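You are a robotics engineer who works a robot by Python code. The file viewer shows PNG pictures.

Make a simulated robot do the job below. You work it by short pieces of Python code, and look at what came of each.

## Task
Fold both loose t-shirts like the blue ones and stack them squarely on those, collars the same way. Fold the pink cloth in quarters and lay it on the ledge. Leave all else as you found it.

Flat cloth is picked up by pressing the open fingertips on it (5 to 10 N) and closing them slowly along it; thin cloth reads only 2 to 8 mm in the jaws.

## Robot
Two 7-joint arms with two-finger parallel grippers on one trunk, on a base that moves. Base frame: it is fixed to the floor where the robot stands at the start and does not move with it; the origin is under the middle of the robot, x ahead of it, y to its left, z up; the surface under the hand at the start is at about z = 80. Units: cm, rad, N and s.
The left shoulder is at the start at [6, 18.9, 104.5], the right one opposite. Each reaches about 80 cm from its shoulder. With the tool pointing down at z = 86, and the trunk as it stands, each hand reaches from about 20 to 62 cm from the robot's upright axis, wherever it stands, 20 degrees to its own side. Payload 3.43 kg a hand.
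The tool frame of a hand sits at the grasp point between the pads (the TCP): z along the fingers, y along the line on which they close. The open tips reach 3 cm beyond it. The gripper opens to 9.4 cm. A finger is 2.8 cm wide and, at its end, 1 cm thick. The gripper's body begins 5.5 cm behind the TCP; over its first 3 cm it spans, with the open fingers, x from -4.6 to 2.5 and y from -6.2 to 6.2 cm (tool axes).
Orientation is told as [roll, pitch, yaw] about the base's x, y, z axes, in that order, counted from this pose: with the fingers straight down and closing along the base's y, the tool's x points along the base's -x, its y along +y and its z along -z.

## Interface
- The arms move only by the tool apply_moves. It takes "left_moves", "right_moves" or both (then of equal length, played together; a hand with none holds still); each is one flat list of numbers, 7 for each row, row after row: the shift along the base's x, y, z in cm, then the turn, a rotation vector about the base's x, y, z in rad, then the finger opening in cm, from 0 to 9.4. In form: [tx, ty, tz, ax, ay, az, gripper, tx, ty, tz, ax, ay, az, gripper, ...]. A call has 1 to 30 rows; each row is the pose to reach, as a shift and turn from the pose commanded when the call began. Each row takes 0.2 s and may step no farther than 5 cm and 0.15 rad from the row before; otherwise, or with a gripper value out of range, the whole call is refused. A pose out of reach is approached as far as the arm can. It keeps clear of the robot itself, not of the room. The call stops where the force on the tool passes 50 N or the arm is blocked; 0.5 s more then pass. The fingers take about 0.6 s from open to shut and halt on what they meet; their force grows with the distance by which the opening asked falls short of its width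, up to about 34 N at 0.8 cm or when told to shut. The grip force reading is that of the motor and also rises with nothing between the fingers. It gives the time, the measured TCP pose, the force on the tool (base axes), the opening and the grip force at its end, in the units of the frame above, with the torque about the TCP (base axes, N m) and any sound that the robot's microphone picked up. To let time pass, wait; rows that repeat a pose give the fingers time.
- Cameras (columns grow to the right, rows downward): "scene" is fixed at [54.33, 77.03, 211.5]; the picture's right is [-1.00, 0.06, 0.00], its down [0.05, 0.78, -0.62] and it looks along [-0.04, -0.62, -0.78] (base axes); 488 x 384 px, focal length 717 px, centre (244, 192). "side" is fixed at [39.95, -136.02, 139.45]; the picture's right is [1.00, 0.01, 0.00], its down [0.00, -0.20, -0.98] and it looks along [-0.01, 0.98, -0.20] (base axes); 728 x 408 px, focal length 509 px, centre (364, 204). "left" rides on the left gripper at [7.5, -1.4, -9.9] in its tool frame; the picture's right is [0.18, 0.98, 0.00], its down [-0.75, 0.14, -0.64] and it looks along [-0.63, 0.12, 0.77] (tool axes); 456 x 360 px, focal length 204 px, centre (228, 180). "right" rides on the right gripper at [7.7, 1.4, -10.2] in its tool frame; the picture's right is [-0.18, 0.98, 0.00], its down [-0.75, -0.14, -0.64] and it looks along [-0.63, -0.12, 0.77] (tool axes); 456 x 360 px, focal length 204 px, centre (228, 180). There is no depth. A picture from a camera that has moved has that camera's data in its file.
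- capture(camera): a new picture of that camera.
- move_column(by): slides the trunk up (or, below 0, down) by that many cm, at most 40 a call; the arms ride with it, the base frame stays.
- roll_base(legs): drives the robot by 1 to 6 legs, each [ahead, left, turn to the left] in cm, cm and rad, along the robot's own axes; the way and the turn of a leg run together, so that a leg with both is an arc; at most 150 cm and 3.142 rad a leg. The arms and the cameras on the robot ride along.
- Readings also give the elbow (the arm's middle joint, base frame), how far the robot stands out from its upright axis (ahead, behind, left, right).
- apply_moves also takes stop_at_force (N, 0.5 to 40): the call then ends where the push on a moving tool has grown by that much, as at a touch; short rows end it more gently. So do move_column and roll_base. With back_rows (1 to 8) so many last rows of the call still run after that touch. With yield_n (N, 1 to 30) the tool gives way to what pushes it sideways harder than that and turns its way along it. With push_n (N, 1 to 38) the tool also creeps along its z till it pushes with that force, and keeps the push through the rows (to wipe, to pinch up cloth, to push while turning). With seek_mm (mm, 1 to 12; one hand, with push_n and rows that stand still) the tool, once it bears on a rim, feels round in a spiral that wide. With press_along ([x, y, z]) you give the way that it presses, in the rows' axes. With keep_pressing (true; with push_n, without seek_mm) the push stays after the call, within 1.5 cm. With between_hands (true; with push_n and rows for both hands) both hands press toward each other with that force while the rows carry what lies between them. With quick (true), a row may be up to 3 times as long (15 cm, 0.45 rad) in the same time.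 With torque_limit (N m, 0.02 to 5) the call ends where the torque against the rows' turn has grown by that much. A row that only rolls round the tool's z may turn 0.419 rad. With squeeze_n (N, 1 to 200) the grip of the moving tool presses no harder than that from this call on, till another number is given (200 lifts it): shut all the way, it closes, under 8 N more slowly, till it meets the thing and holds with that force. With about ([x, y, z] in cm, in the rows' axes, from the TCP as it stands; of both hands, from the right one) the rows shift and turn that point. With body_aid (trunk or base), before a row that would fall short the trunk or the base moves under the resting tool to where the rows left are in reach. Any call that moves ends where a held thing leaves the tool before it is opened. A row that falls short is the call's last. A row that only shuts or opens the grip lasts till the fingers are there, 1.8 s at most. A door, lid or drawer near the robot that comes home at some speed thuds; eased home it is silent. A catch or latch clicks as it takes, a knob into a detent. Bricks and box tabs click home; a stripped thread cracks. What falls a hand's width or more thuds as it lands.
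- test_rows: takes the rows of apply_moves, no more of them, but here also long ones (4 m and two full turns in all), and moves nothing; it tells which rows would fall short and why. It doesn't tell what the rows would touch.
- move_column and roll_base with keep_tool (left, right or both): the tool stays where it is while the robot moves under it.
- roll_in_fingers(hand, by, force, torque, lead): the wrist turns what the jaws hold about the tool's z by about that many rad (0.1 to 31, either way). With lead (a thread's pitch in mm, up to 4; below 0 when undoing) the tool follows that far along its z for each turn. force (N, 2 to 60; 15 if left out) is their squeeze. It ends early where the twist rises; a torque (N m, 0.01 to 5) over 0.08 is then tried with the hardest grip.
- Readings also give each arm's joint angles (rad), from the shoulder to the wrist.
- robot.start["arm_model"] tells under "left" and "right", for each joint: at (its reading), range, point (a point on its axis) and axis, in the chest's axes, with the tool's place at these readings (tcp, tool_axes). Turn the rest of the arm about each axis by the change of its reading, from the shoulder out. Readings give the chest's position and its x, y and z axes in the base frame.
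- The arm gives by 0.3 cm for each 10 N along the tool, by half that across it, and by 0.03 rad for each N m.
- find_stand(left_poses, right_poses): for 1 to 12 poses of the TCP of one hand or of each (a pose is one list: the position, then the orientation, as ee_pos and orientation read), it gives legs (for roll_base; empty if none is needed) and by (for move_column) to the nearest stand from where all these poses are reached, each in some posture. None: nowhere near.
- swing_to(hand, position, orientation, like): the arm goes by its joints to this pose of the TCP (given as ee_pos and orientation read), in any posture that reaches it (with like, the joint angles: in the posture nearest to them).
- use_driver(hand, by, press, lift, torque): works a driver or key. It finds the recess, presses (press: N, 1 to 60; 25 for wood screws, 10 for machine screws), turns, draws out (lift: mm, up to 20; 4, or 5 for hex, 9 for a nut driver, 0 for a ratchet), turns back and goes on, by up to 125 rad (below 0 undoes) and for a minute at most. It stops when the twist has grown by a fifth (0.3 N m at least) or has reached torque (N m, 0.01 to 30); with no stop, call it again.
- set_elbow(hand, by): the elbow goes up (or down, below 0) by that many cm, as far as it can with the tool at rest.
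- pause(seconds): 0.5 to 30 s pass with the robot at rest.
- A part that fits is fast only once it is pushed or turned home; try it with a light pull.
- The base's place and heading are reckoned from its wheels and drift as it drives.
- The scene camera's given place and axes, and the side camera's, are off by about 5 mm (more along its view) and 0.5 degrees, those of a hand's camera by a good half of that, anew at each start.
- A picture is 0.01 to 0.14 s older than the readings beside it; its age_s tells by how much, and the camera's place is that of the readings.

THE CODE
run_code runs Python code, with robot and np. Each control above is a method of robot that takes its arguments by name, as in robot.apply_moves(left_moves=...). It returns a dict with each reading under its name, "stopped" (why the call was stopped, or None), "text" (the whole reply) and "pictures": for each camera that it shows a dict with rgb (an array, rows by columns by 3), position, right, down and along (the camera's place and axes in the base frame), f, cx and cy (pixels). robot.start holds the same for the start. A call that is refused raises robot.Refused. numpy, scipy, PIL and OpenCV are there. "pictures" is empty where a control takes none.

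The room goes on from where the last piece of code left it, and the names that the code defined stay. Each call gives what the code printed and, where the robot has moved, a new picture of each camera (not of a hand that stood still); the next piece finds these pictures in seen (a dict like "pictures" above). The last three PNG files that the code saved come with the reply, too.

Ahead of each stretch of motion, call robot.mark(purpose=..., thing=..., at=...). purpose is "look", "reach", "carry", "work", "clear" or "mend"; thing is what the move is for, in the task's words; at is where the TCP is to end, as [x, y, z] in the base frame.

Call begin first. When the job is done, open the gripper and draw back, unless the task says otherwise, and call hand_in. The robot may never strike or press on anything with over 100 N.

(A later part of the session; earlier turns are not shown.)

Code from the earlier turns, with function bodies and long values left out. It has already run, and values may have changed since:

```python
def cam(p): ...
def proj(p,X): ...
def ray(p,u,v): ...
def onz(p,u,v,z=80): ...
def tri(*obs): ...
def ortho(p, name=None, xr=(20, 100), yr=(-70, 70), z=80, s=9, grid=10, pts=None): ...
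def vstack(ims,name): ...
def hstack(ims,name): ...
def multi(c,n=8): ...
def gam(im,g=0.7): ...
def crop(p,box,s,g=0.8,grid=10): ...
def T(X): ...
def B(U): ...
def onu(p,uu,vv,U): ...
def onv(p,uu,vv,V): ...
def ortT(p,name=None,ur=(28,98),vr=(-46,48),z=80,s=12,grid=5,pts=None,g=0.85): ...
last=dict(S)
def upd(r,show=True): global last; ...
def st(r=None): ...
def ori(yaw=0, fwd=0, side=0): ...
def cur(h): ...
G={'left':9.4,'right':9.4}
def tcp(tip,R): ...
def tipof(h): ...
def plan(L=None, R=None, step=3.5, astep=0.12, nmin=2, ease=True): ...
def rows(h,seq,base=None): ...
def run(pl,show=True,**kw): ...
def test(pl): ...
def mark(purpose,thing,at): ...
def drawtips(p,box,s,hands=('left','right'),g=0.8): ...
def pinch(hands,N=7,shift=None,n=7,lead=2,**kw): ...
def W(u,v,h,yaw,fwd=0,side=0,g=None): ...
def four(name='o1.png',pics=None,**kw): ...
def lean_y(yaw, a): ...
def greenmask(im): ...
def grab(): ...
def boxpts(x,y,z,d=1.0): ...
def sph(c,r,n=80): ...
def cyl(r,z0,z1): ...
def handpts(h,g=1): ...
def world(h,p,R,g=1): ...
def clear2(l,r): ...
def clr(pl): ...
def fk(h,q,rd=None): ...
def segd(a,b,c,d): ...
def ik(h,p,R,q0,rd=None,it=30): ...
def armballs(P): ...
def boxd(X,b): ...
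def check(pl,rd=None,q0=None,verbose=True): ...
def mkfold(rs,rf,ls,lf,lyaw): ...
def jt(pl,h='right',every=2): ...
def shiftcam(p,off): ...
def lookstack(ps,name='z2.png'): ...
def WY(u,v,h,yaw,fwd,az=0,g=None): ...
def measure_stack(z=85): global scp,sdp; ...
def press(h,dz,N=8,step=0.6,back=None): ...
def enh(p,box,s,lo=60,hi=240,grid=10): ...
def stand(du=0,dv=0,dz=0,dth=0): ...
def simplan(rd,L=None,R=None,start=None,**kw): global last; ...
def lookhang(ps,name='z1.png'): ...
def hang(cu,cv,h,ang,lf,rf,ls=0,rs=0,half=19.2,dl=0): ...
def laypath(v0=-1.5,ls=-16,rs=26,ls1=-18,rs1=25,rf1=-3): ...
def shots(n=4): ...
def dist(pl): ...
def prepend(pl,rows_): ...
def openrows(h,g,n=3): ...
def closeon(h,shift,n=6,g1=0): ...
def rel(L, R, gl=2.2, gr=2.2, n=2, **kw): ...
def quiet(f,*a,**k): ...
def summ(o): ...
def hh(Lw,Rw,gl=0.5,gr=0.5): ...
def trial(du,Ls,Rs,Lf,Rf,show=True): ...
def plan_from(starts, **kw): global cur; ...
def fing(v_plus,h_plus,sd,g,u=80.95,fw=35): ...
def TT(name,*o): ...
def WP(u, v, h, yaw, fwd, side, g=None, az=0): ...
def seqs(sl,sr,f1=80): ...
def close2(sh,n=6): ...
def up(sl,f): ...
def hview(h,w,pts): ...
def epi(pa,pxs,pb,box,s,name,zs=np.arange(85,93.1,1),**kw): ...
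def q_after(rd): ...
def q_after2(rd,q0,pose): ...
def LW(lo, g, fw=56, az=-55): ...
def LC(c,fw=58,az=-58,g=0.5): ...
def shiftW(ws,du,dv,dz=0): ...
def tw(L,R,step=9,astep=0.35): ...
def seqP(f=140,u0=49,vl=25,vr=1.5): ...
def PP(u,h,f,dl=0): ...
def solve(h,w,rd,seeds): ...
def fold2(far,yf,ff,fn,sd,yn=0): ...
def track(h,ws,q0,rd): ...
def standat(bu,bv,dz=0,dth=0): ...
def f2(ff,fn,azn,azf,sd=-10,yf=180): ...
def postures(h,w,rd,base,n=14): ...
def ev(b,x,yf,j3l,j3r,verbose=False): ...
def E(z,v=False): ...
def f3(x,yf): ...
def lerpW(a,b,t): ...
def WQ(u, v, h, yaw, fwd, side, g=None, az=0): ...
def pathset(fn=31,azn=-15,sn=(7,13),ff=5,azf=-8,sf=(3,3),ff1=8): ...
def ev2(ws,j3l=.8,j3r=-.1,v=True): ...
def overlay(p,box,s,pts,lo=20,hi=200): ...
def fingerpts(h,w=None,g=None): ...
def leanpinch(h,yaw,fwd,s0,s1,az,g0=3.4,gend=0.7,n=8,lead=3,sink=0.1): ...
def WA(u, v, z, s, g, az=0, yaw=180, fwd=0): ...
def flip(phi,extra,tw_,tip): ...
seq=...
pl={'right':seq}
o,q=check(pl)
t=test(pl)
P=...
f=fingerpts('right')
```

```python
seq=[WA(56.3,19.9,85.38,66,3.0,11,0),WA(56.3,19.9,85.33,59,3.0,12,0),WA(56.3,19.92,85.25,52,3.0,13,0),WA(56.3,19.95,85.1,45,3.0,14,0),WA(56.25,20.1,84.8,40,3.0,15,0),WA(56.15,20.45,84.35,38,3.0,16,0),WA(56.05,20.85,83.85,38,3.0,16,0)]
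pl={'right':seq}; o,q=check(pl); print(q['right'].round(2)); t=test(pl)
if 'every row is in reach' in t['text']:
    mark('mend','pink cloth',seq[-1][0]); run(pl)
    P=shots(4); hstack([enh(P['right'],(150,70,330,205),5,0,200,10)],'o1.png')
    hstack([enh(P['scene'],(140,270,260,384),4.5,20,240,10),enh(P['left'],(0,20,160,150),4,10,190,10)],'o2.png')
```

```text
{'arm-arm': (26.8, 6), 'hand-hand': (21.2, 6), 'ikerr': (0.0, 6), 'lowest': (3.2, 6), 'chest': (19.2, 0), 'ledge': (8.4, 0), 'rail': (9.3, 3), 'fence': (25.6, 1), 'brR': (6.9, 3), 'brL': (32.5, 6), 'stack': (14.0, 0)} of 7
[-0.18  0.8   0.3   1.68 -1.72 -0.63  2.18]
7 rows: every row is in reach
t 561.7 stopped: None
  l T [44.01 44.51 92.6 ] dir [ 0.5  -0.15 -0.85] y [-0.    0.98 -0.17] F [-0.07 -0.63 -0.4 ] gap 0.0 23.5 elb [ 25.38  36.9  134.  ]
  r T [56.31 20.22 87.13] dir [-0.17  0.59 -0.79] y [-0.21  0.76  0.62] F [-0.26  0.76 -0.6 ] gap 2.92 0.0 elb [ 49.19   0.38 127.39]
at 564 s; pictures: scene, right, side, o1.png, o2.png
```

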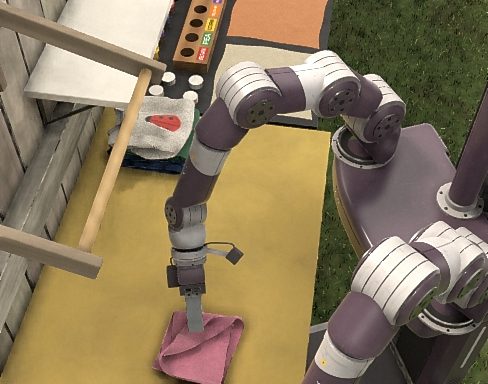

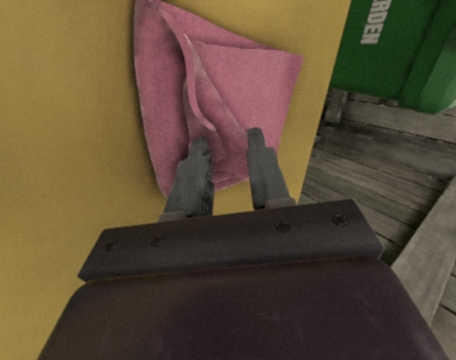

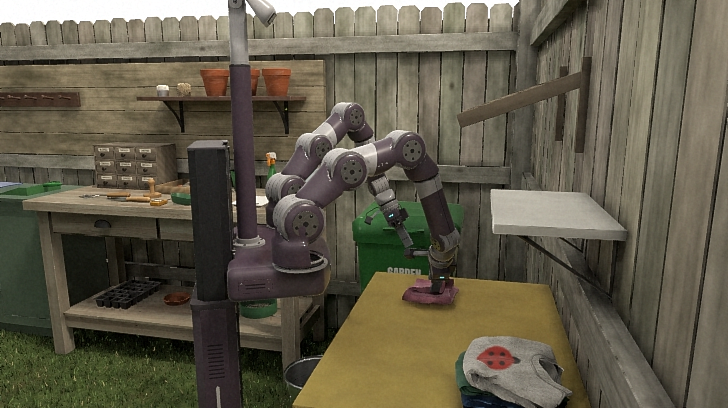

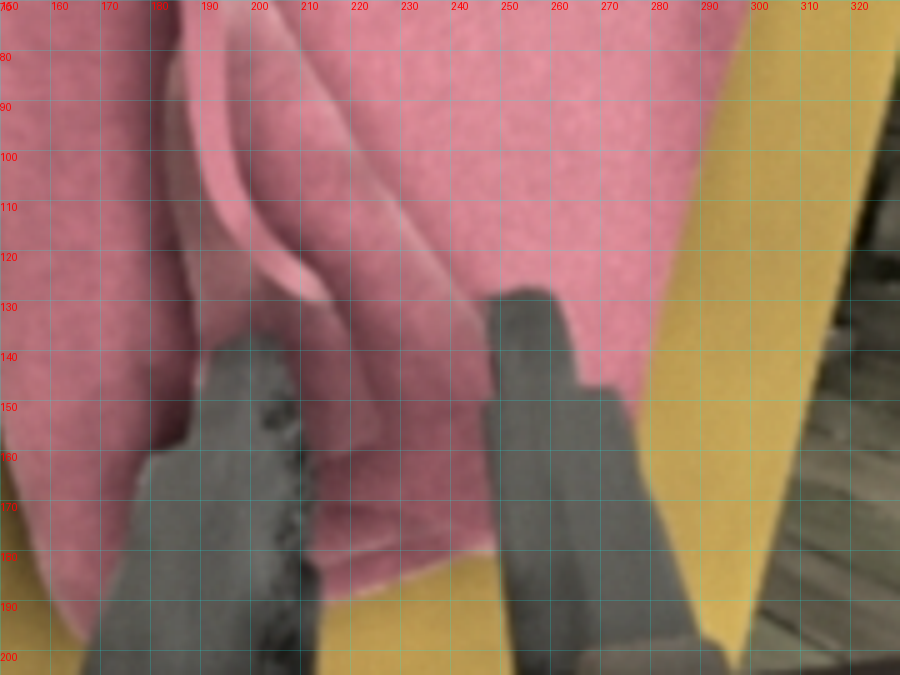

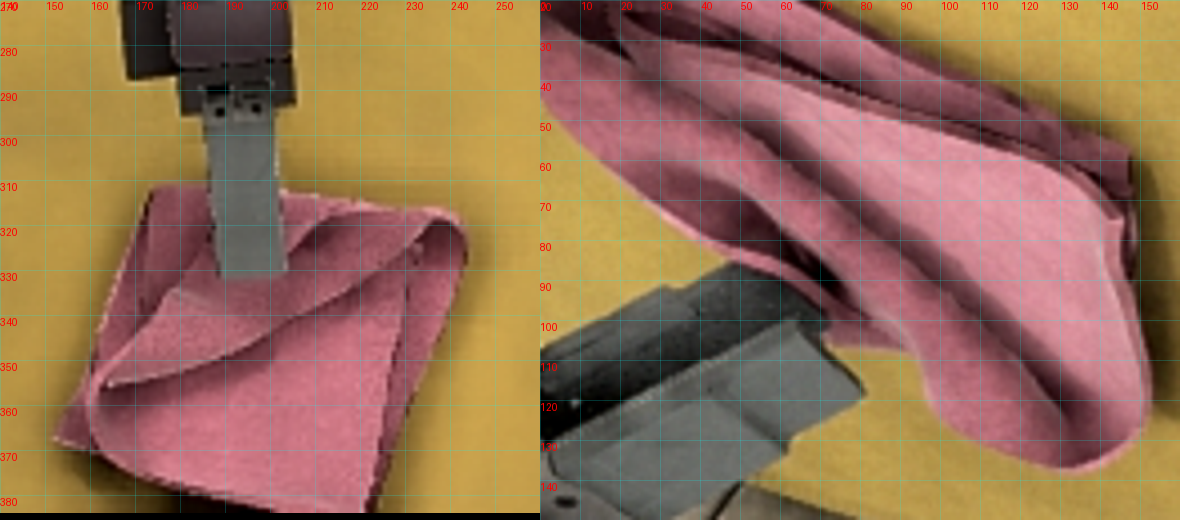

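```python
seq=[WA(56.15,20.3,84.1,40,3.0,15,0),WA(56.2,19.4,84.35,45,3.0,13,0),WA(56.1,18.3,84.5,51,3.0,11,0),WA(55.7,17.1,84.5,57,3.0,9,0),WA(55.2,16.0,84.3,63,3.0,8,0),WA(54.8,15.2,84.1,68,3.0,8,0)]
pl={'right':seq}; o,q=check(pl); print(q['right'].round(2)); t=test(pl)
if 'every row is in reach' in t['text']:
    mark('mend','pink cloth',seq[-1][0]); run(pl)
    P=shots(4); hstack([enh(P['right'],(150,20,330,205),5,0,200,10)],'o1.png')
    hstack([enh(P['scene'],(140,270,260,384),4.5,20,240,10),enh(P['left'],(0,20,160,150),4,10,190,10)],'o2.png')
```

```text
{'arm-arm': (26.8, 0), 'hand-hand': (21.7, 0), 'ikerr': (0.0, 2), 'lowest': (3.2, 5), 'chest': (15.5, 5), 'ledge': (8.7, 5), 'rail': (9.4, 1), 'fence': (26.2, 0), 'brR': (7.0, 1), 'brL': (33.3, 0), 'stack': (9.8, 5)} of 6
[ 0.14  0.86  0.57  1.7  -1.41 -1.19  1.58]
6 rows: every row is in reach
t 567.5 stopped: None
  l T [44.01 44.48 92.6 ] dir [ 0.5  -0.15 -0.85] y [-0.    0.98 -0.17] F [-0.46 -0.71 -0.3 ] gap 0.0 23.1 elb [ 25.38  36.9  134.  ]
  r T [55.09 12.94 86.66] dir [-0.12  0.92 -0.37] y [-0.05  0.37  0.93] F [-0.23  1.08 -0.5 ] gap 2.92 0.2 elb [ 54.05  -7.08 121.5 ]
at 567 s; pictures: scene, right, side, o1.png, o2.png
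```

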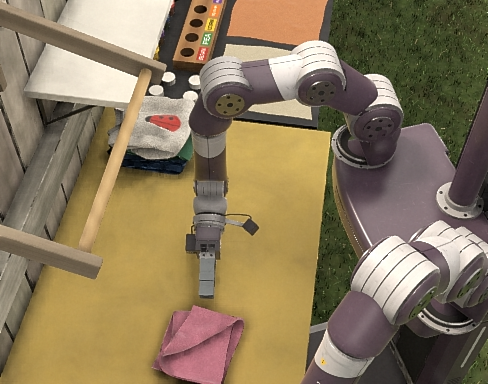

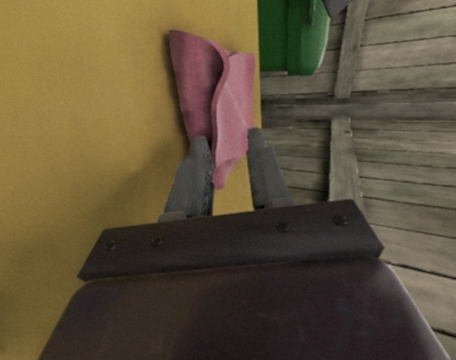

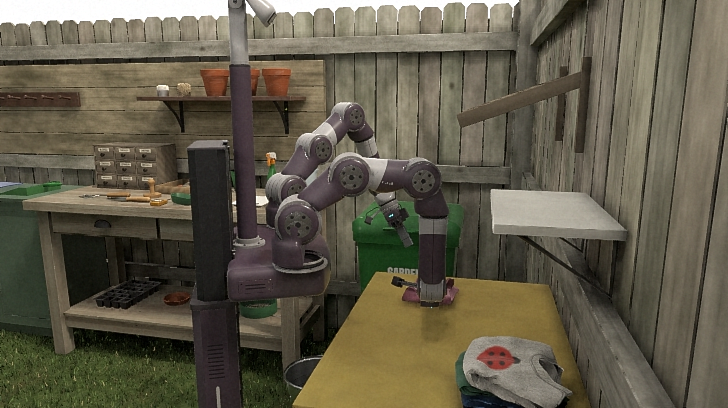

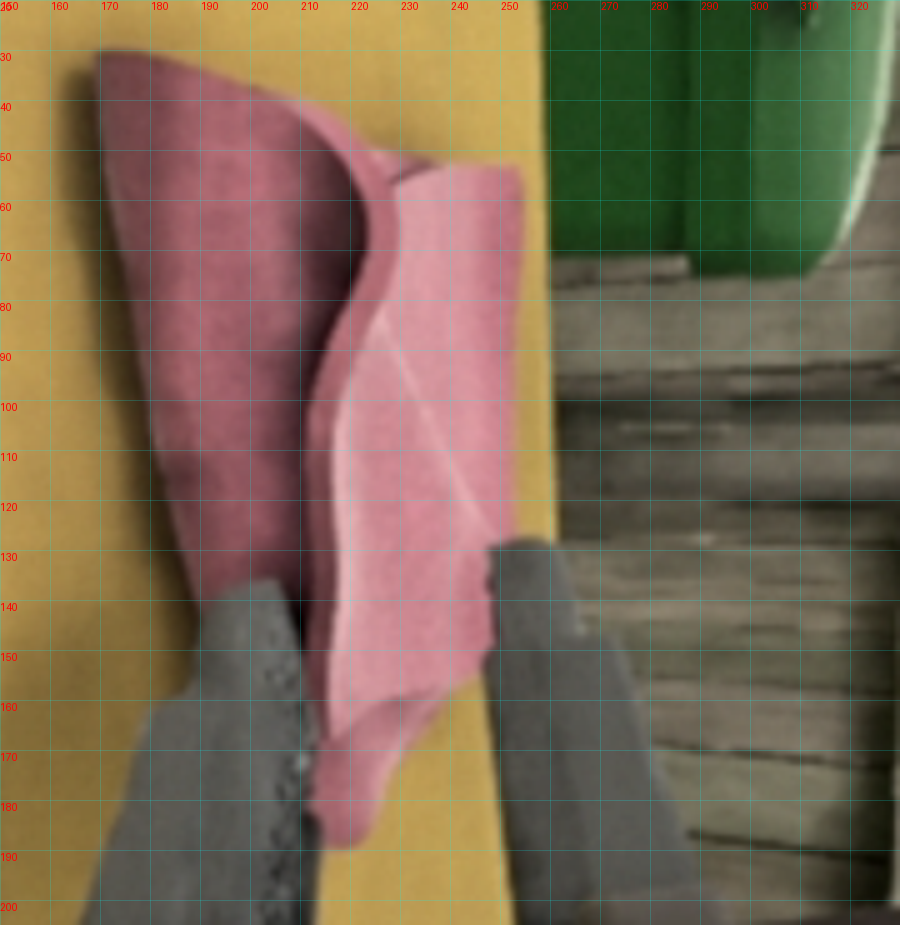

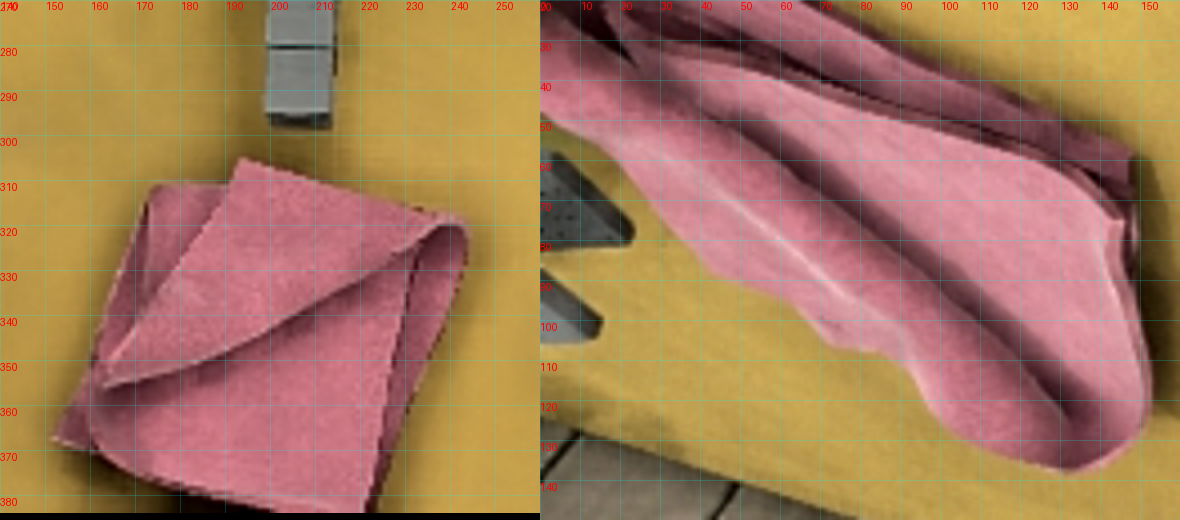

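```python
c4=TT('corner',(P['scene'],193,305),(P['right'],214.5,168))
for px in [(200,307),(208,309.5),(216,312),(226,315.5)]:
    print(px,[(T(onz(P['scene'],*px,z)).round(1).tolist(),proj(P['right'],onz(P['scene'],*px,z)).round(0).tolist()) for z in (83,83.5,84)])
# silhouette of the fold's top under the flap
for px in [(204,130),(205,110),(206,90),(210,70)]: print(px,[onv(P['right'],*px,V).round(1).tolist() for V in (17.5,18.5,19.5)])
print(T(P['right']['position']))
```

```text
corner [57.5 17.  83.2] [0.06, 0.06]
(200, 307) [([56.0, 17.1, 83.0], [210.0, 151.0]), ([55.9, 17.4, 83.5], [216.0, 149.0]), ([55.9, 17.7, 84.0], [223.0, 148.0])]
(208, 309.5) [([54.3, 17.5, 83.0], [208.0, 131.0]), ([54.2, 17.7, 83.5], [215.0, 129.0]), ([54.2, 18.0, 84.0], [221.0, 127.0])]
(216, 312) [([52.6, 17.8, 83.0], [206.0, 110.0]), ([52.5, 18.1, 83.5], [213.0, 108.0]), ([52.5, 18.3, 84.0], [220.0, 106.0])]
(226, 315.5) [([50.5, 18.3, 83.0], [204.0, 80.0]), ([50.4, 18.6, 83.5], [211.0, 78.0]), ([50.4, 18.8, 84.0], [219.0, 76.0])]
(204, 130) [[54.2, 17.5, 82.6], [54.6, 18.5, 81.9], [55.0, 19.5, 81.3]]
(205, 110) [[52.6, 17.5, 83.0], [52.8, 18.5, 82.4], [53.1, 19.5, 81.8]]
(206, 90) [[51.1, 17.5, 83.4], [51.3, 18.5, 82.9], [51.4, 19.5, 82.3]]
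(210, 70) [[49.8, 17.5, 84.0], [49.9, 18.5, 83.5], [50.0, 19.5, 83.0]]
[48.7   3.01 91.76]
at 567 s; pictures: none, as the robot has not moved
```

```python
def WC(u,v,z,yaw,fwd,side,g,az):
    # pose from the middle of the fingertips' lowest edges
    w=WQ(0,0,0,yaw,fwd,side,g,az); f=fingerpts('right',w,g); lo=f[np.argsort(f[:,2])[:4]].mean(0)
    return (w[0]+np.array([u,v,z])-lo,w[1],g)
wc=WC(55.55,18.8,83.9,90,0,28,3.2,-14); print(fingerpts('right',wc,3.2).round(2))
Rp=[WQ(55.3,16.8,6.6,25,0,58,3.1,3),WQ(55.8,18.6,6.3,62,0,42,3.2,-7),wc]
pl=plan(R=Rp,step=2.5,astep=.14); o,q=check(pl); t=test(pl); jt(pl,'right',2)
d=np.array([0.76,0.65,0]); d/=np.linalg.norm(d); n_=np.array([-d[1],d[0],0])
C=[WQ(55.7,20.3,5.5,90,0,30,0,-20),WQ(54.8,21.8,8,90,0,38,0,-38),WQ(53.6,24.2,8.7,90,0,42,0,-56),WQ(52.5,26.8,6.5,90,0,38,0,-74),WQ(51.9,28.5,3.2,90,0,32,0,-90)]
pl2=plan_from({'right':WC(55.55,18.8,81.9,90,0,28,0,-14)},R=C,step=2.2,astep=.1); o2,q2=check(pl2,q0=q); qq=q['right']
for i,(p,R,gg) in enumerate(pl2['right']):
    qq,e=ik('right',p,R,qq)
    if i%2==0 or i==len(pl2['right'])-1: print(i,qq.round(2),round(e,1))
```

```text
[[57.53 20.13 84.84]
 [57.1  18.41 83.9 ]
 [58.5  19.88 84.84]
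 [58.07 18.17 83.9 ]
 [54.42 20.9  84.84]
 [54.   19.19 83.9 ]
 [53.45 21.14 84.84]
 [53.03 19.43 83.9 ]]
{'arm-arm': (26.1, 11), 'hand-hand': (23.2, 10), 'ikerr': (0.0, 0), 'lowest': (3.4, 0), 'chest': (15.4, 1), 'ledge': (8.9, 0), 'rail': (10.6, 3), 'fence': (28.4, 0), 'brR': (8.4, 3), 'brL': (32.7, 11), 'stack': (10.4, 0)} of 12
12 rows: every row is in reach
0 [ 0.13  0.82  0.57  1.72 -1.39 -1.16  1.52] 0.0 [ 54.  -7. 122.]
2 [ 0.07  0.7   0.6   1.77 -1.31 -1.03  1.3 ] 0.0 [ 52.  -6. 125.]
4 [-0.01  0.61  0.62  1.79 -1.24 -0.88  1.11] 0.0 [ 50.  -4. 127.]
6 [-0.1   0.53  0.64  1.79 -1.14 -0.71  0.91] 0.0 [ 48.  -3. 129.]
8 [-0.2   0.48  0.64  1.77 -1.1  -0.52  0.75] 0.0 [ 46.  -2. 130.]
10 [-0.29  0.51  0.6   1.72 -1.18 -0.32  0.68] 0.0 [ 45.   0. 130.]
11 [-0.31  0.52  0.59  1.71 -1.2  -0.28  0.67] 0.0 [ 45.   1. 130.]
{'arm-arm': (7.9, 15), 'hand-hand': (7.9, 15), 'ikerr': (0.0, 3), 'lowest': (2.6, 15), 'chest': (11.9, 8), 'ledge': (18.0, 0), 'rail': (13.5, 0), 'fence': (30.4, 0), 'brR': (11.3, 0), 'brL': (29.7, 15), 'stack': (26.6, 0)} of 16
0 [-0.32  0.51  0.68  1.65 -1.1  -0.28  0.6 ] 0.0
2 [-0.38  0.3   0.86  1.6  -0.8  -0.23  0.51] 0.0
4 [-0.46  0.    1.3   1.35 -0.22 -0.15  0.17] 0.0
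6 [-0.59  0.06  1.21  1.43  0.62 -0.28 -0.41] 0.0
8 [-0.72  0.22  1.01  1.5   1.02 -0.44 -0.53] 0.0
10 [-0.8   0.43  0.78  1.51  1.42 -0.5  -0.7 ] 0.0
12 [-0.84  0.63  0.59  1.45  1.78 -0.56 -0.85] 0.0
14 [-0.86  0.8   0.44  1.35  2.08 -0.64 -0.98] 0.0
15 [-0.85  0.85  0.42  1.31  2.15 -0.66 -1.01] 0.0
at 567 s; pictures: scene, side
```

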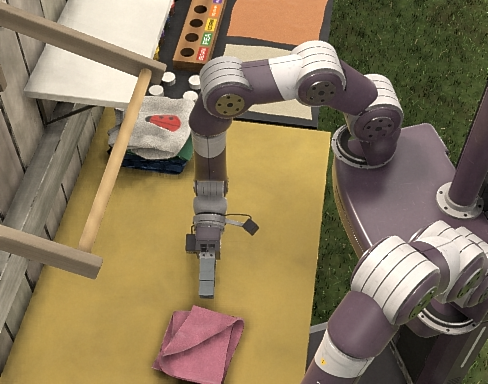

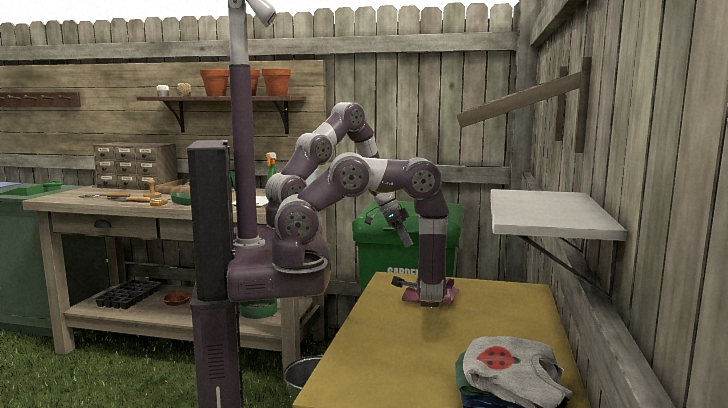

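```python
wc=WC(55.65,18.7,83.8,90,0,31,3.2,-14)
Rp=[WQ(55.3,16.8,6.6,25,0,58,3.1,3),WQ(55.8,18.6,6.3,62,0,43,3.2,-7),wc]
pl=plan(R=Rp,step=2.5,astep=.14); t=test(pl)
if 'every row is in reach' in t['text']:
    mark('mend','pink cloth',wc[0]); run(pl); print(np.round(last['right_joint angles'],2)); print(fingerpts('right').round(2))
    P=shots(4); hstack([enh(P['right'],(160,80,340,200),5,0,200,10)],'o1.png')
    hstack([enh(P['scene'],(140,270,260,384),4.5,20,240,10),enh(P['side'],(395,265,470,315),8,20,200,10)],'o2.png')
```

```text
12 rows: every row is in reach
t 570.2 stopped: None
  l T [44.   44.52 92.59] dir [ 0.5  -0.15 -0.85] y [-0.    0.98 -0.17] F [-0.27 -0.67 -0.2 ] gap 0.0 24.2 elb [ 25.38  36.9  134.  ]
  r T [55.42 18.18 86.85] dir [ 0.13  0.49 -0.86] y [-0.97  0.24 -0.  ] F [-0.03  0.61  0.2 ] gap 3.24 0.0 elb [ 44.43   0.28 129.4 ]
[-0.3   0.48  0.68  1.68 -1.07 -0.32  0.52]
[[57.57 20.1  84.78]
 [57.16 18.43 83.76]
 [58.54 19.86 84.78]
 [58.13 18.19 83.77]
 [54.43 20.88 84.76]
 [54.02 19.21 83.75]
 [53.45 21.12 84.76]
 [53.05 19.45 83.75]]
at 570 s; pictures: scene, right, side, o1.png, o2.png
```

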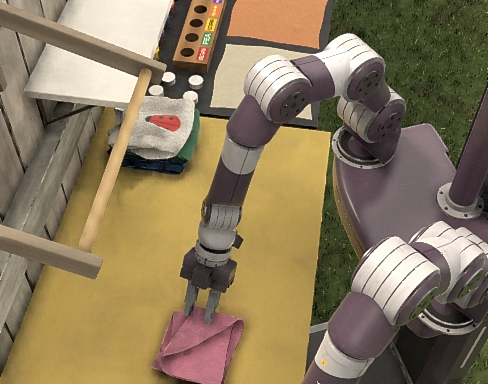

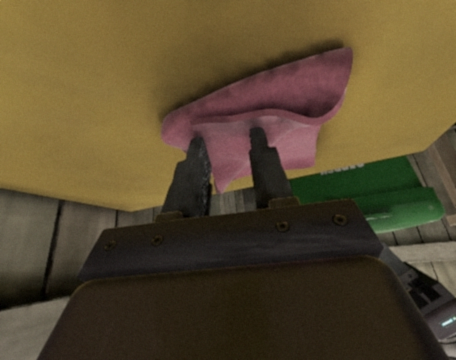

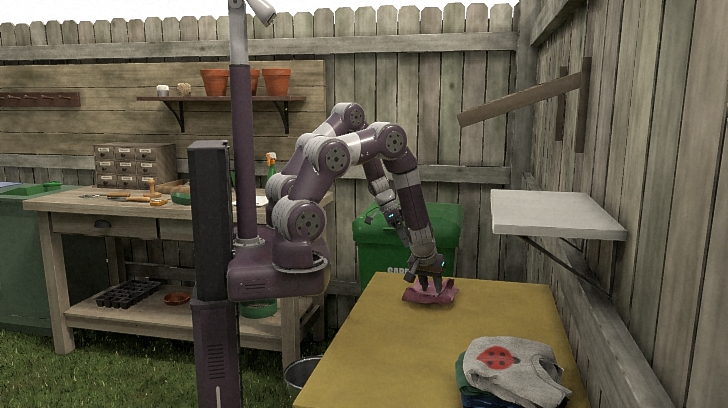

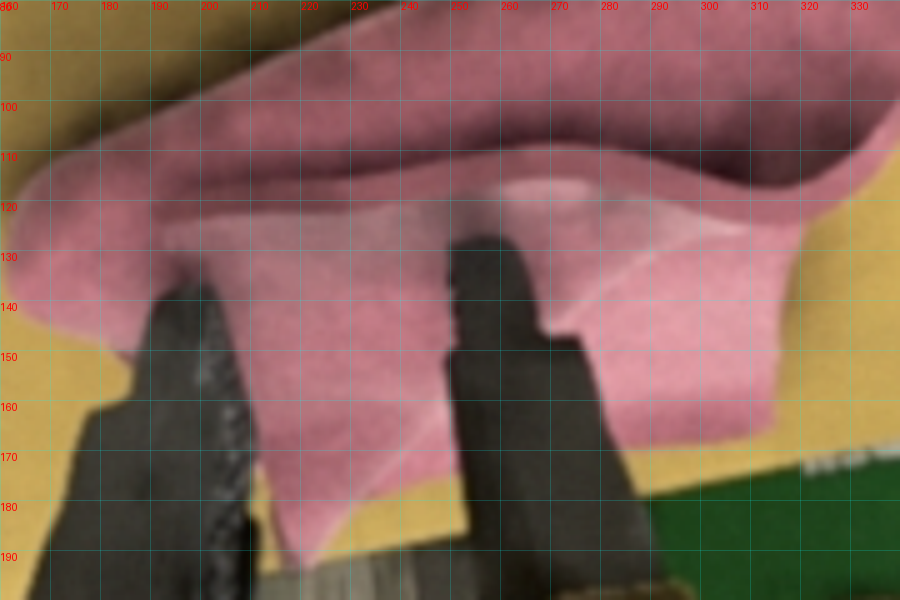

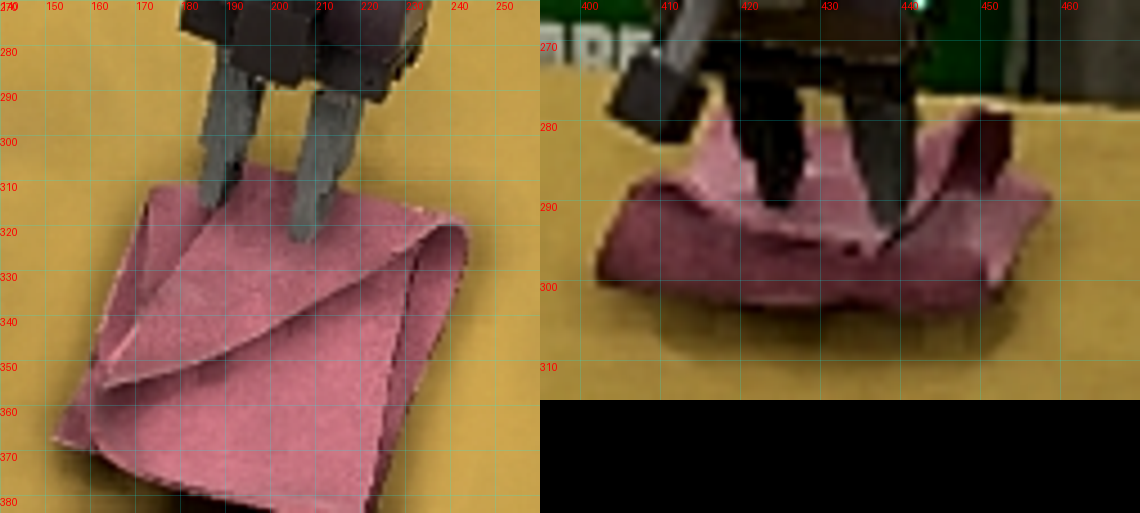

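```python
print([T(onz(P['right'],192,124,z)).round(2) for z in (82.7,83,83.3)])
TT('corner',(P['right'],192,124),(P['side'],437,296.3))
print(proj(P['side'],B(fingerpts('right'))).round(1)); print(proj(P['scene'],B(fingerpts('right'))).round(1))
print([T(onz(P['right'],211,170,z)).round(2) for z in (83,83.5,84)])
```

```text
[array([57.78, 17.69, 82.7 ]), array([57.56, 17.33, 83.  ]), array([57.34, 16.97, 83.3 ])]
corner [57.7 17.5 82.9] [0.03, 0.03]
[[437.5 287. ]
 [435.5 292.2]
 [440.7 287.6]
 [438.8 292.8]
 [427.1 285.3]
 [425.  290.4]
 [423.9 284.8]
 [421.8 289.9]]
[[189.2 314.5]
 [193.1 309.9]
 [184.6 312.8]
 [188.6 308.3]
 [204.  320.1]
 [207.8 315.4]
 [208.6 321.8]
 [212.3 317.1]]
[array([60.23, 25.34, 83.  ]), array([59.72, 24.28, 83.5 ]), array([59.2 , 23.22, 84.  ])]
at 570 s; pictures: none, as the robot has not moved
```

```python
pl={'right':[WC(55.55,18.75,z,90,0,31,3.2,-14) for z in (83.3,82.7,82.25)]}
mark('mend','pink cloth',pl['right'][-1][0]); run(pl)
r=pinch(['right'],N=3,shift={'right':[-0.3,0.07,0]},n=6,lead=2,press_along=[0,0,-1]); print(fingerpts('right').round(2)[1])
P=shots(4); hstack([enh(P['right'],(160,80,340,200),5,0,200,10)],'o1.png')
hstack([enh(P['scene'],(140,270,260,384),4.5,20,240,10),enh(P['side'],(395,265,470,315),8,20,200,10)],'o2.png')
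```

```text
t 571.2 stopped: None
  l T [44.02 44.52 92.59] dir [ 0.5  -0.15 -0.85] y [-0.    0.98 -0.17] F [-0.38 -0.59 -0.3 ] gap 0.0 23.0 elb [ 25.38  36.9  134.  ]
  r T [55.42 17.99 85.35] dir [ 0.12  0.5  -0.86] y [-0.97  0.24  0.  ] F [-0.52  0.5   0.5 ] gap 3.24 0.1 elb [ 44.53   0.19 128.01]
t 578.7 stopped: None
  l T [44.   44.51 92.6 ] dir [ 0.5  -0.15 -0.85] y [-0.    0.98 -0.17] F [-0.36 -0.69 -0.4 ] gap 0.0 23.5 elb [ 25.38  36.9  134.  ]
  r T [55.19 18.04 84.82] dir [ 0.12  0.5  -0.86] y [-0.97  0.24  0.01] F [0.04 0.31 2.8 ] gap 0.7 8.5 elb [ 44.61   0.31 127.49]
[55.68 18.64 81.73]
at 579 s; pictures: scene, right, side, o1.png, o2.png
```

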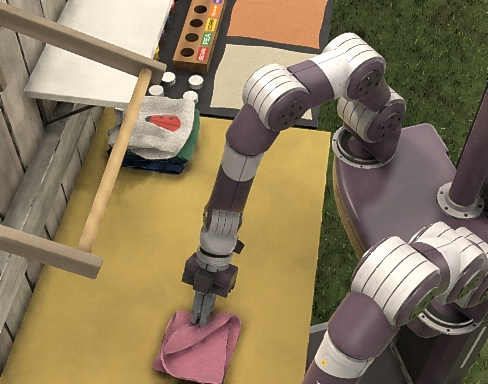

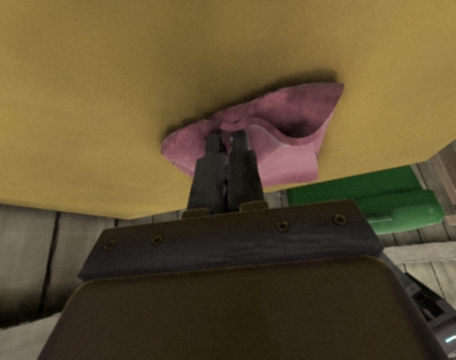

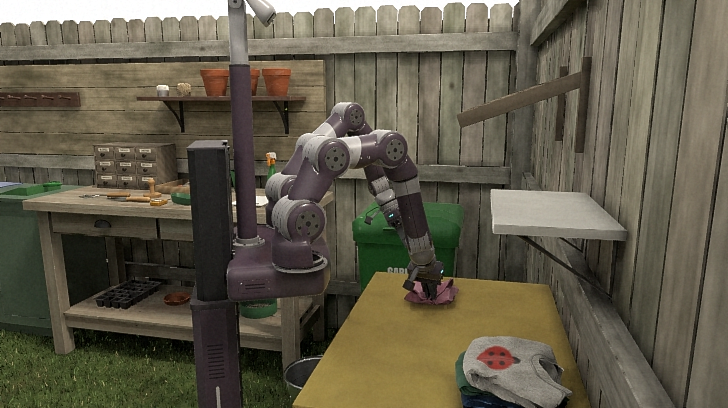

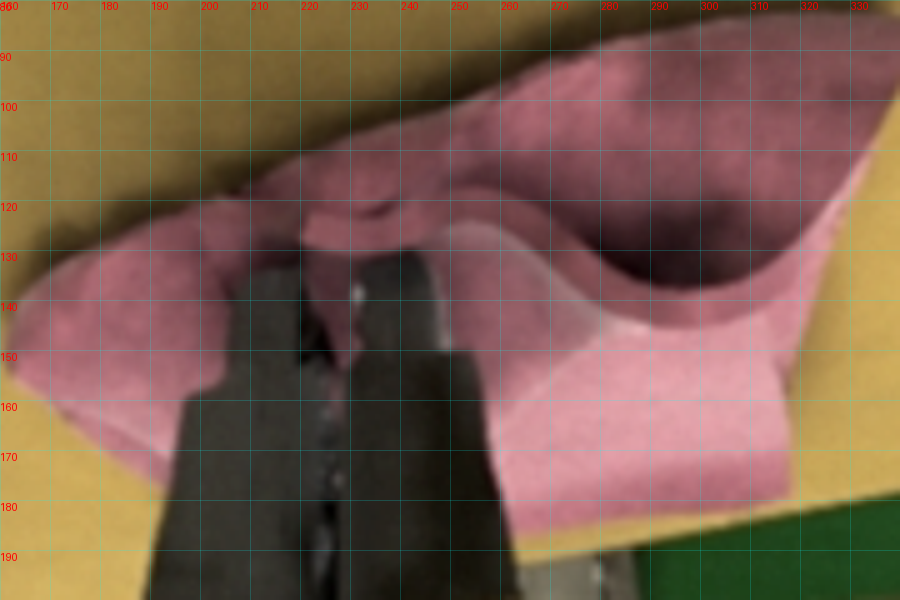

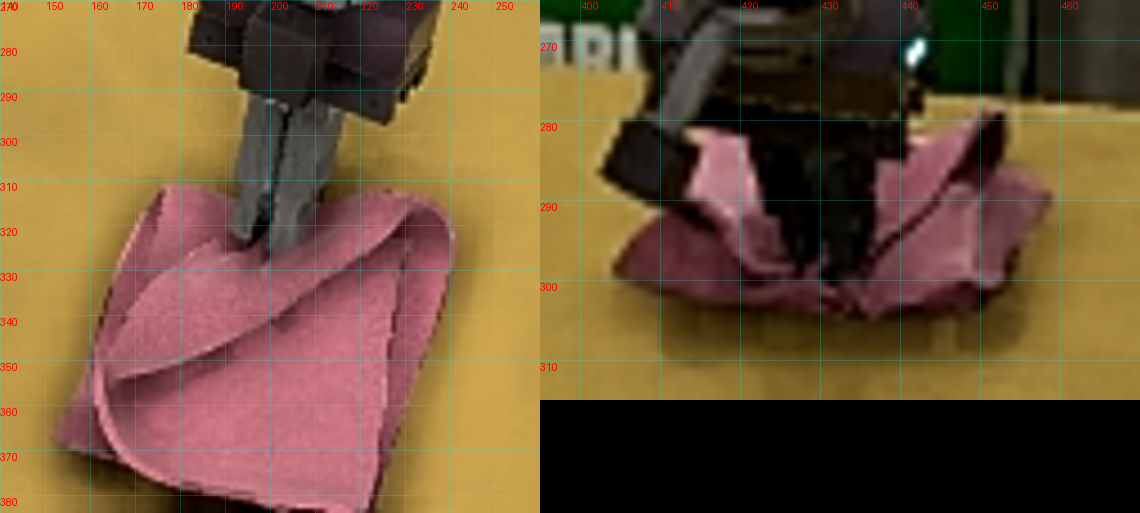

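```python
print(tipof('right'))
C1=[WQ(55.45,19.7,3.6,90,0,33,0,-16),WQ(55.2,20.5,6,90,0,39,0,-24),WQ(54.6,21.9,7.8,90,0,45,0,-38)]
pl=plan(R=C1,step=1.8,astep=.1); o,q=check(pl); print(q['right'].round(2)); t=test(pl)
if 'every row is in reach' in t['text']:
    mark('work','pink cloth',C1[-1][0]); run(pl,squeeze_n=25); print(np.round(last['right_joint angles'],2))
    P=shots(4); hstack([enh(P['right'],(110,20,370,200),3.6,0,200,20)],'o1.png')
    hstack([enh(P['scene'],(140,270,260,384),4.5,20,240,10),enh(P['left'],(0,0,170,160),3.3,10,190,10)],'o2.png')
```

```text
[55.55 19.55 82.25]
{'arm-arm': (22.4, 6), 'hand-hand': (19.9, 6), 'ikerr': (0.0, 0), 'lowest': (2.3, 0), 'chest': (12.3, 6), 'ledge': (17.8, 0), 'rail': (14.1, 0), 'fence': (30.8, 0), 'brR': (11.9, 0), 'brL': (34.3, 0), 'stack': (26.0, 0)} of 7
[-0.51  0.07  1.24  1.5   0.07 -0.44 -0.03]
7 rows: every row is in reach
t 580.5 stopped: None
  l T [43.99 44.55 92.58] dir [ 0.5  -0.15 -0.85] y [-0.    0.98 -0.17] F [-0.46 -0.71 -0.4 ] gap 0.0 24.1 elb [ 25.38  36.9  134.  ]
  r T [53.21 20.25 89.89] dir [ 0.43  0.55 -0.71] y [-0.79  0.62 -0.  ] F [ 0.01  0.41 -0.1 ] gap 0.47 22.3 elb [ 37.28  -1.16 129.01]
[-0.51  0.08  1.21  1.52  0.09 -0.46 -0.04]
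at 581 s; pictures: scene, right, side, o1.png, o2.png
```

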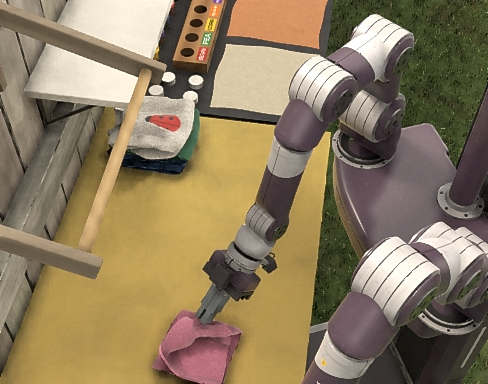

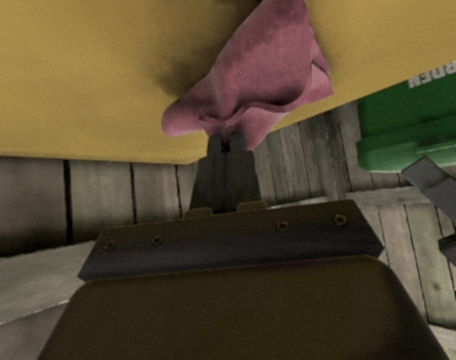

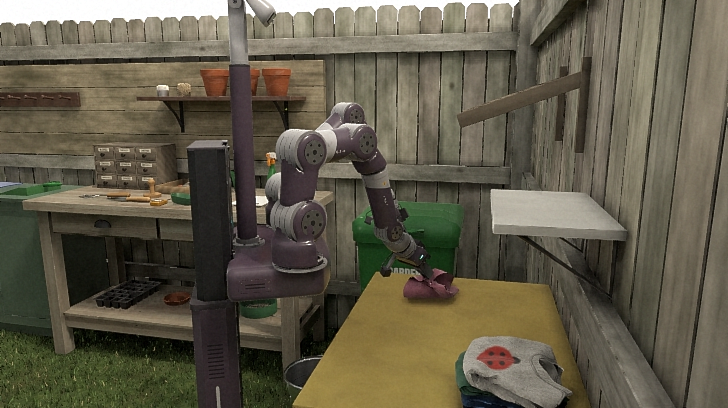

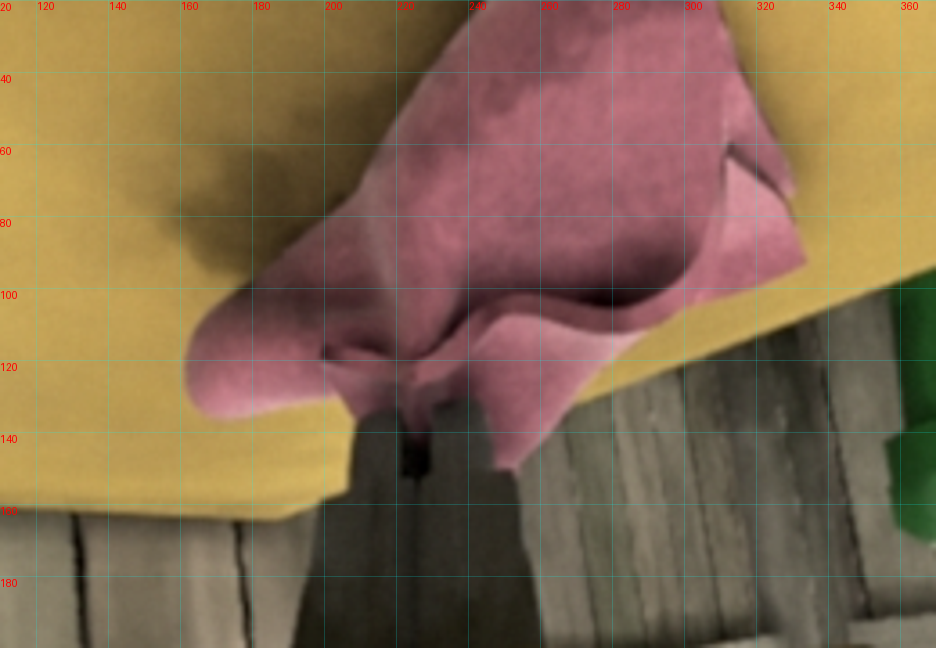

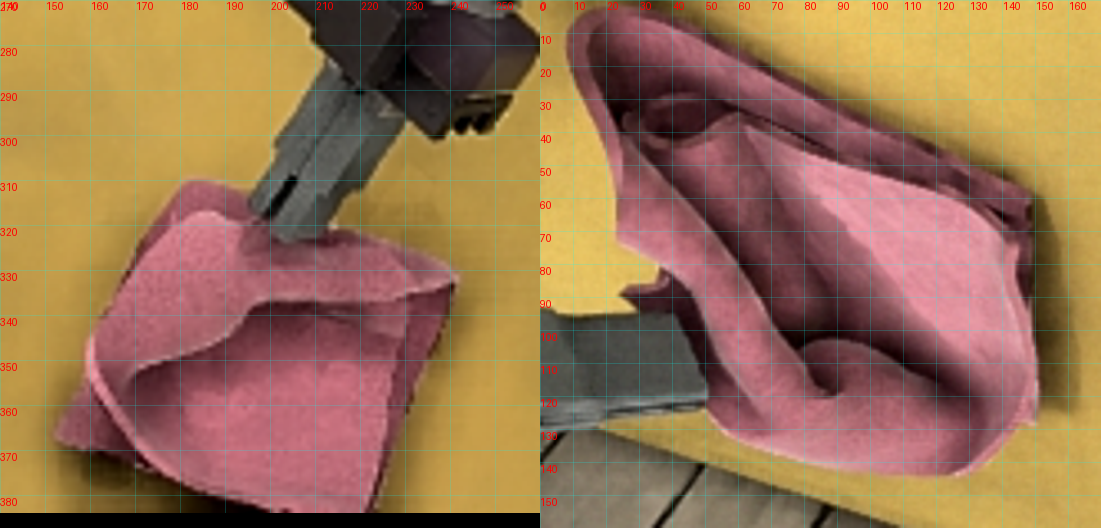

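```python
mark('mend','pink cloth',cur('right')[0])
r=upd(robot.apply_moves(right_moves=[0,0,0,0,0,0,1.0, 0,0,0,0,0,0,1.0])); G['right']=1.0
P=shots(4); hstack([enh(P['right'],(110,20,370,200),3.6,0,200,20)],'o1.png')
hstack([enh(P['scene'],(140,270,260,384),4.5,20,240,10),enh(P['left'],(0,0,170,160),3.3,10,190,10)],'o2.png')
```

```text
t 581.3 stopped: None
  l T [44.   44.54 92.58] dir [ 0.5  -0.15 -0.85] y [-0.    0.98 -0.17] F [-0.36 -0.69 -0.3 ] gap 0.0 23.4 elb [ 25.38  36.9  134.  ]
  r T [53.2  20.25 89.9 ] dir [ 0.43  0.55 -0.71] y [-0.79  0.61 -0.  ] F [-0.15  0.68 -0.1 ] gap 0.9 0.0 elb [ 37.24  -1.08 129.02]
at 581 s; pictures: scene, right, side, o1.png, o2.png
```

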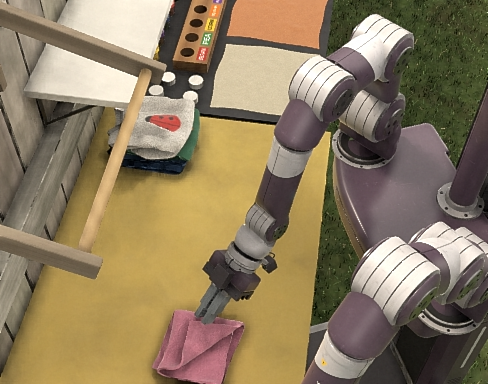

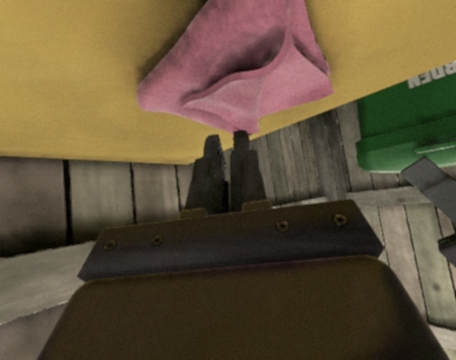

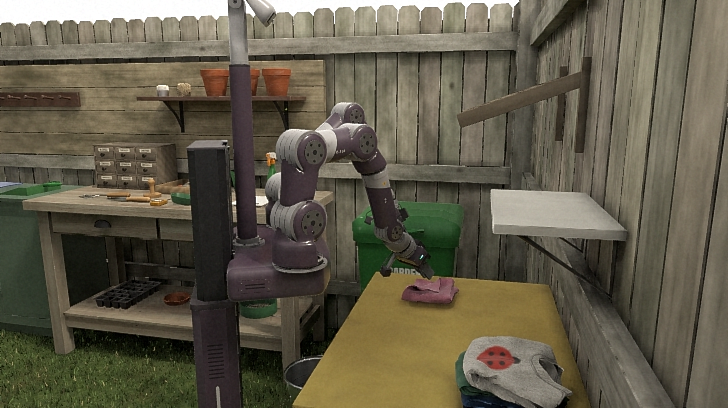

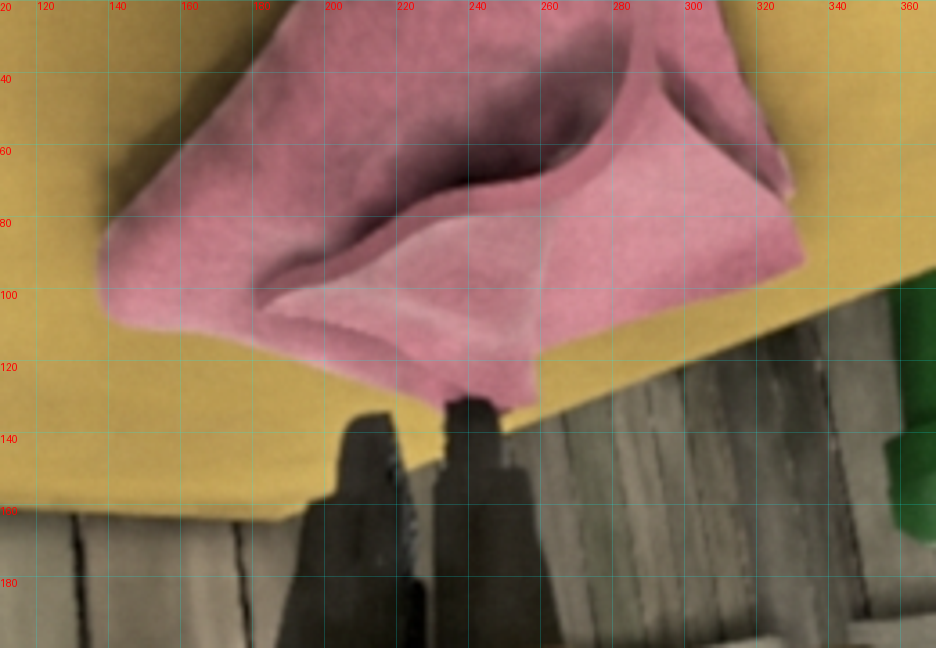

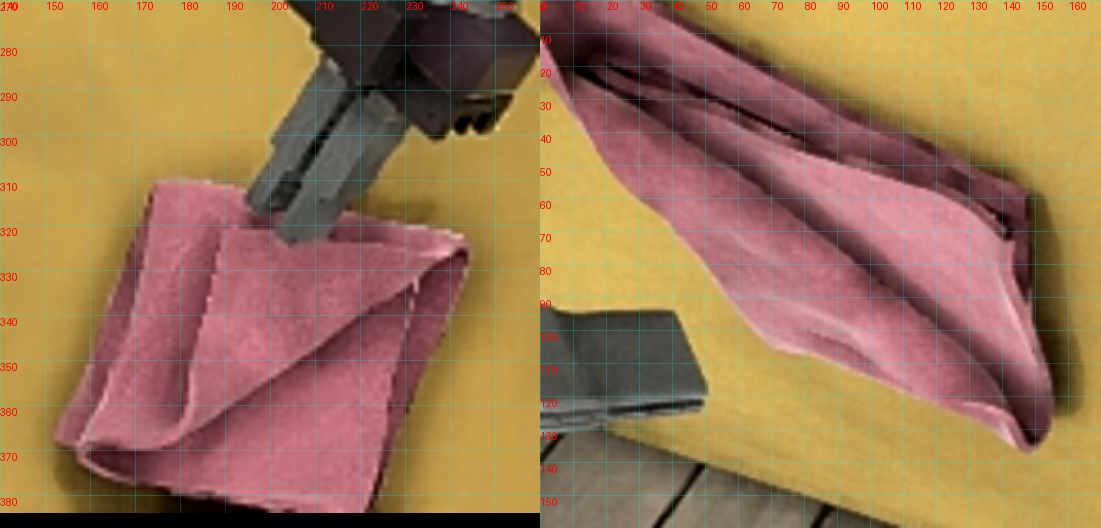

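```python
P=shots(6); four(pics=P,ur=(44,68),vr=(12,38),z=82.5,s=19)
TT('corner',(P['scene'],190,320.5),(P['right'],182,105),(P['left'],69,104))
TT('corner sr',(P['scene'],190,320.5),(P['right'],182,105))
hstack([enh(P['side'],(395,268,465,310),14,10,190,5)],'o2.png')
hstack([enh(P['scene'],(145,300,250,384),9,40,230,10)],'o3.png')
```

```text
corner [58.1 21.  83.5] [0.78, 0.46, 0.95]
corner sr [57.5 20.5 83.4] [0.23, 0.23]
at 581 s; pictures: o1.png, o2.png, o3.png
```

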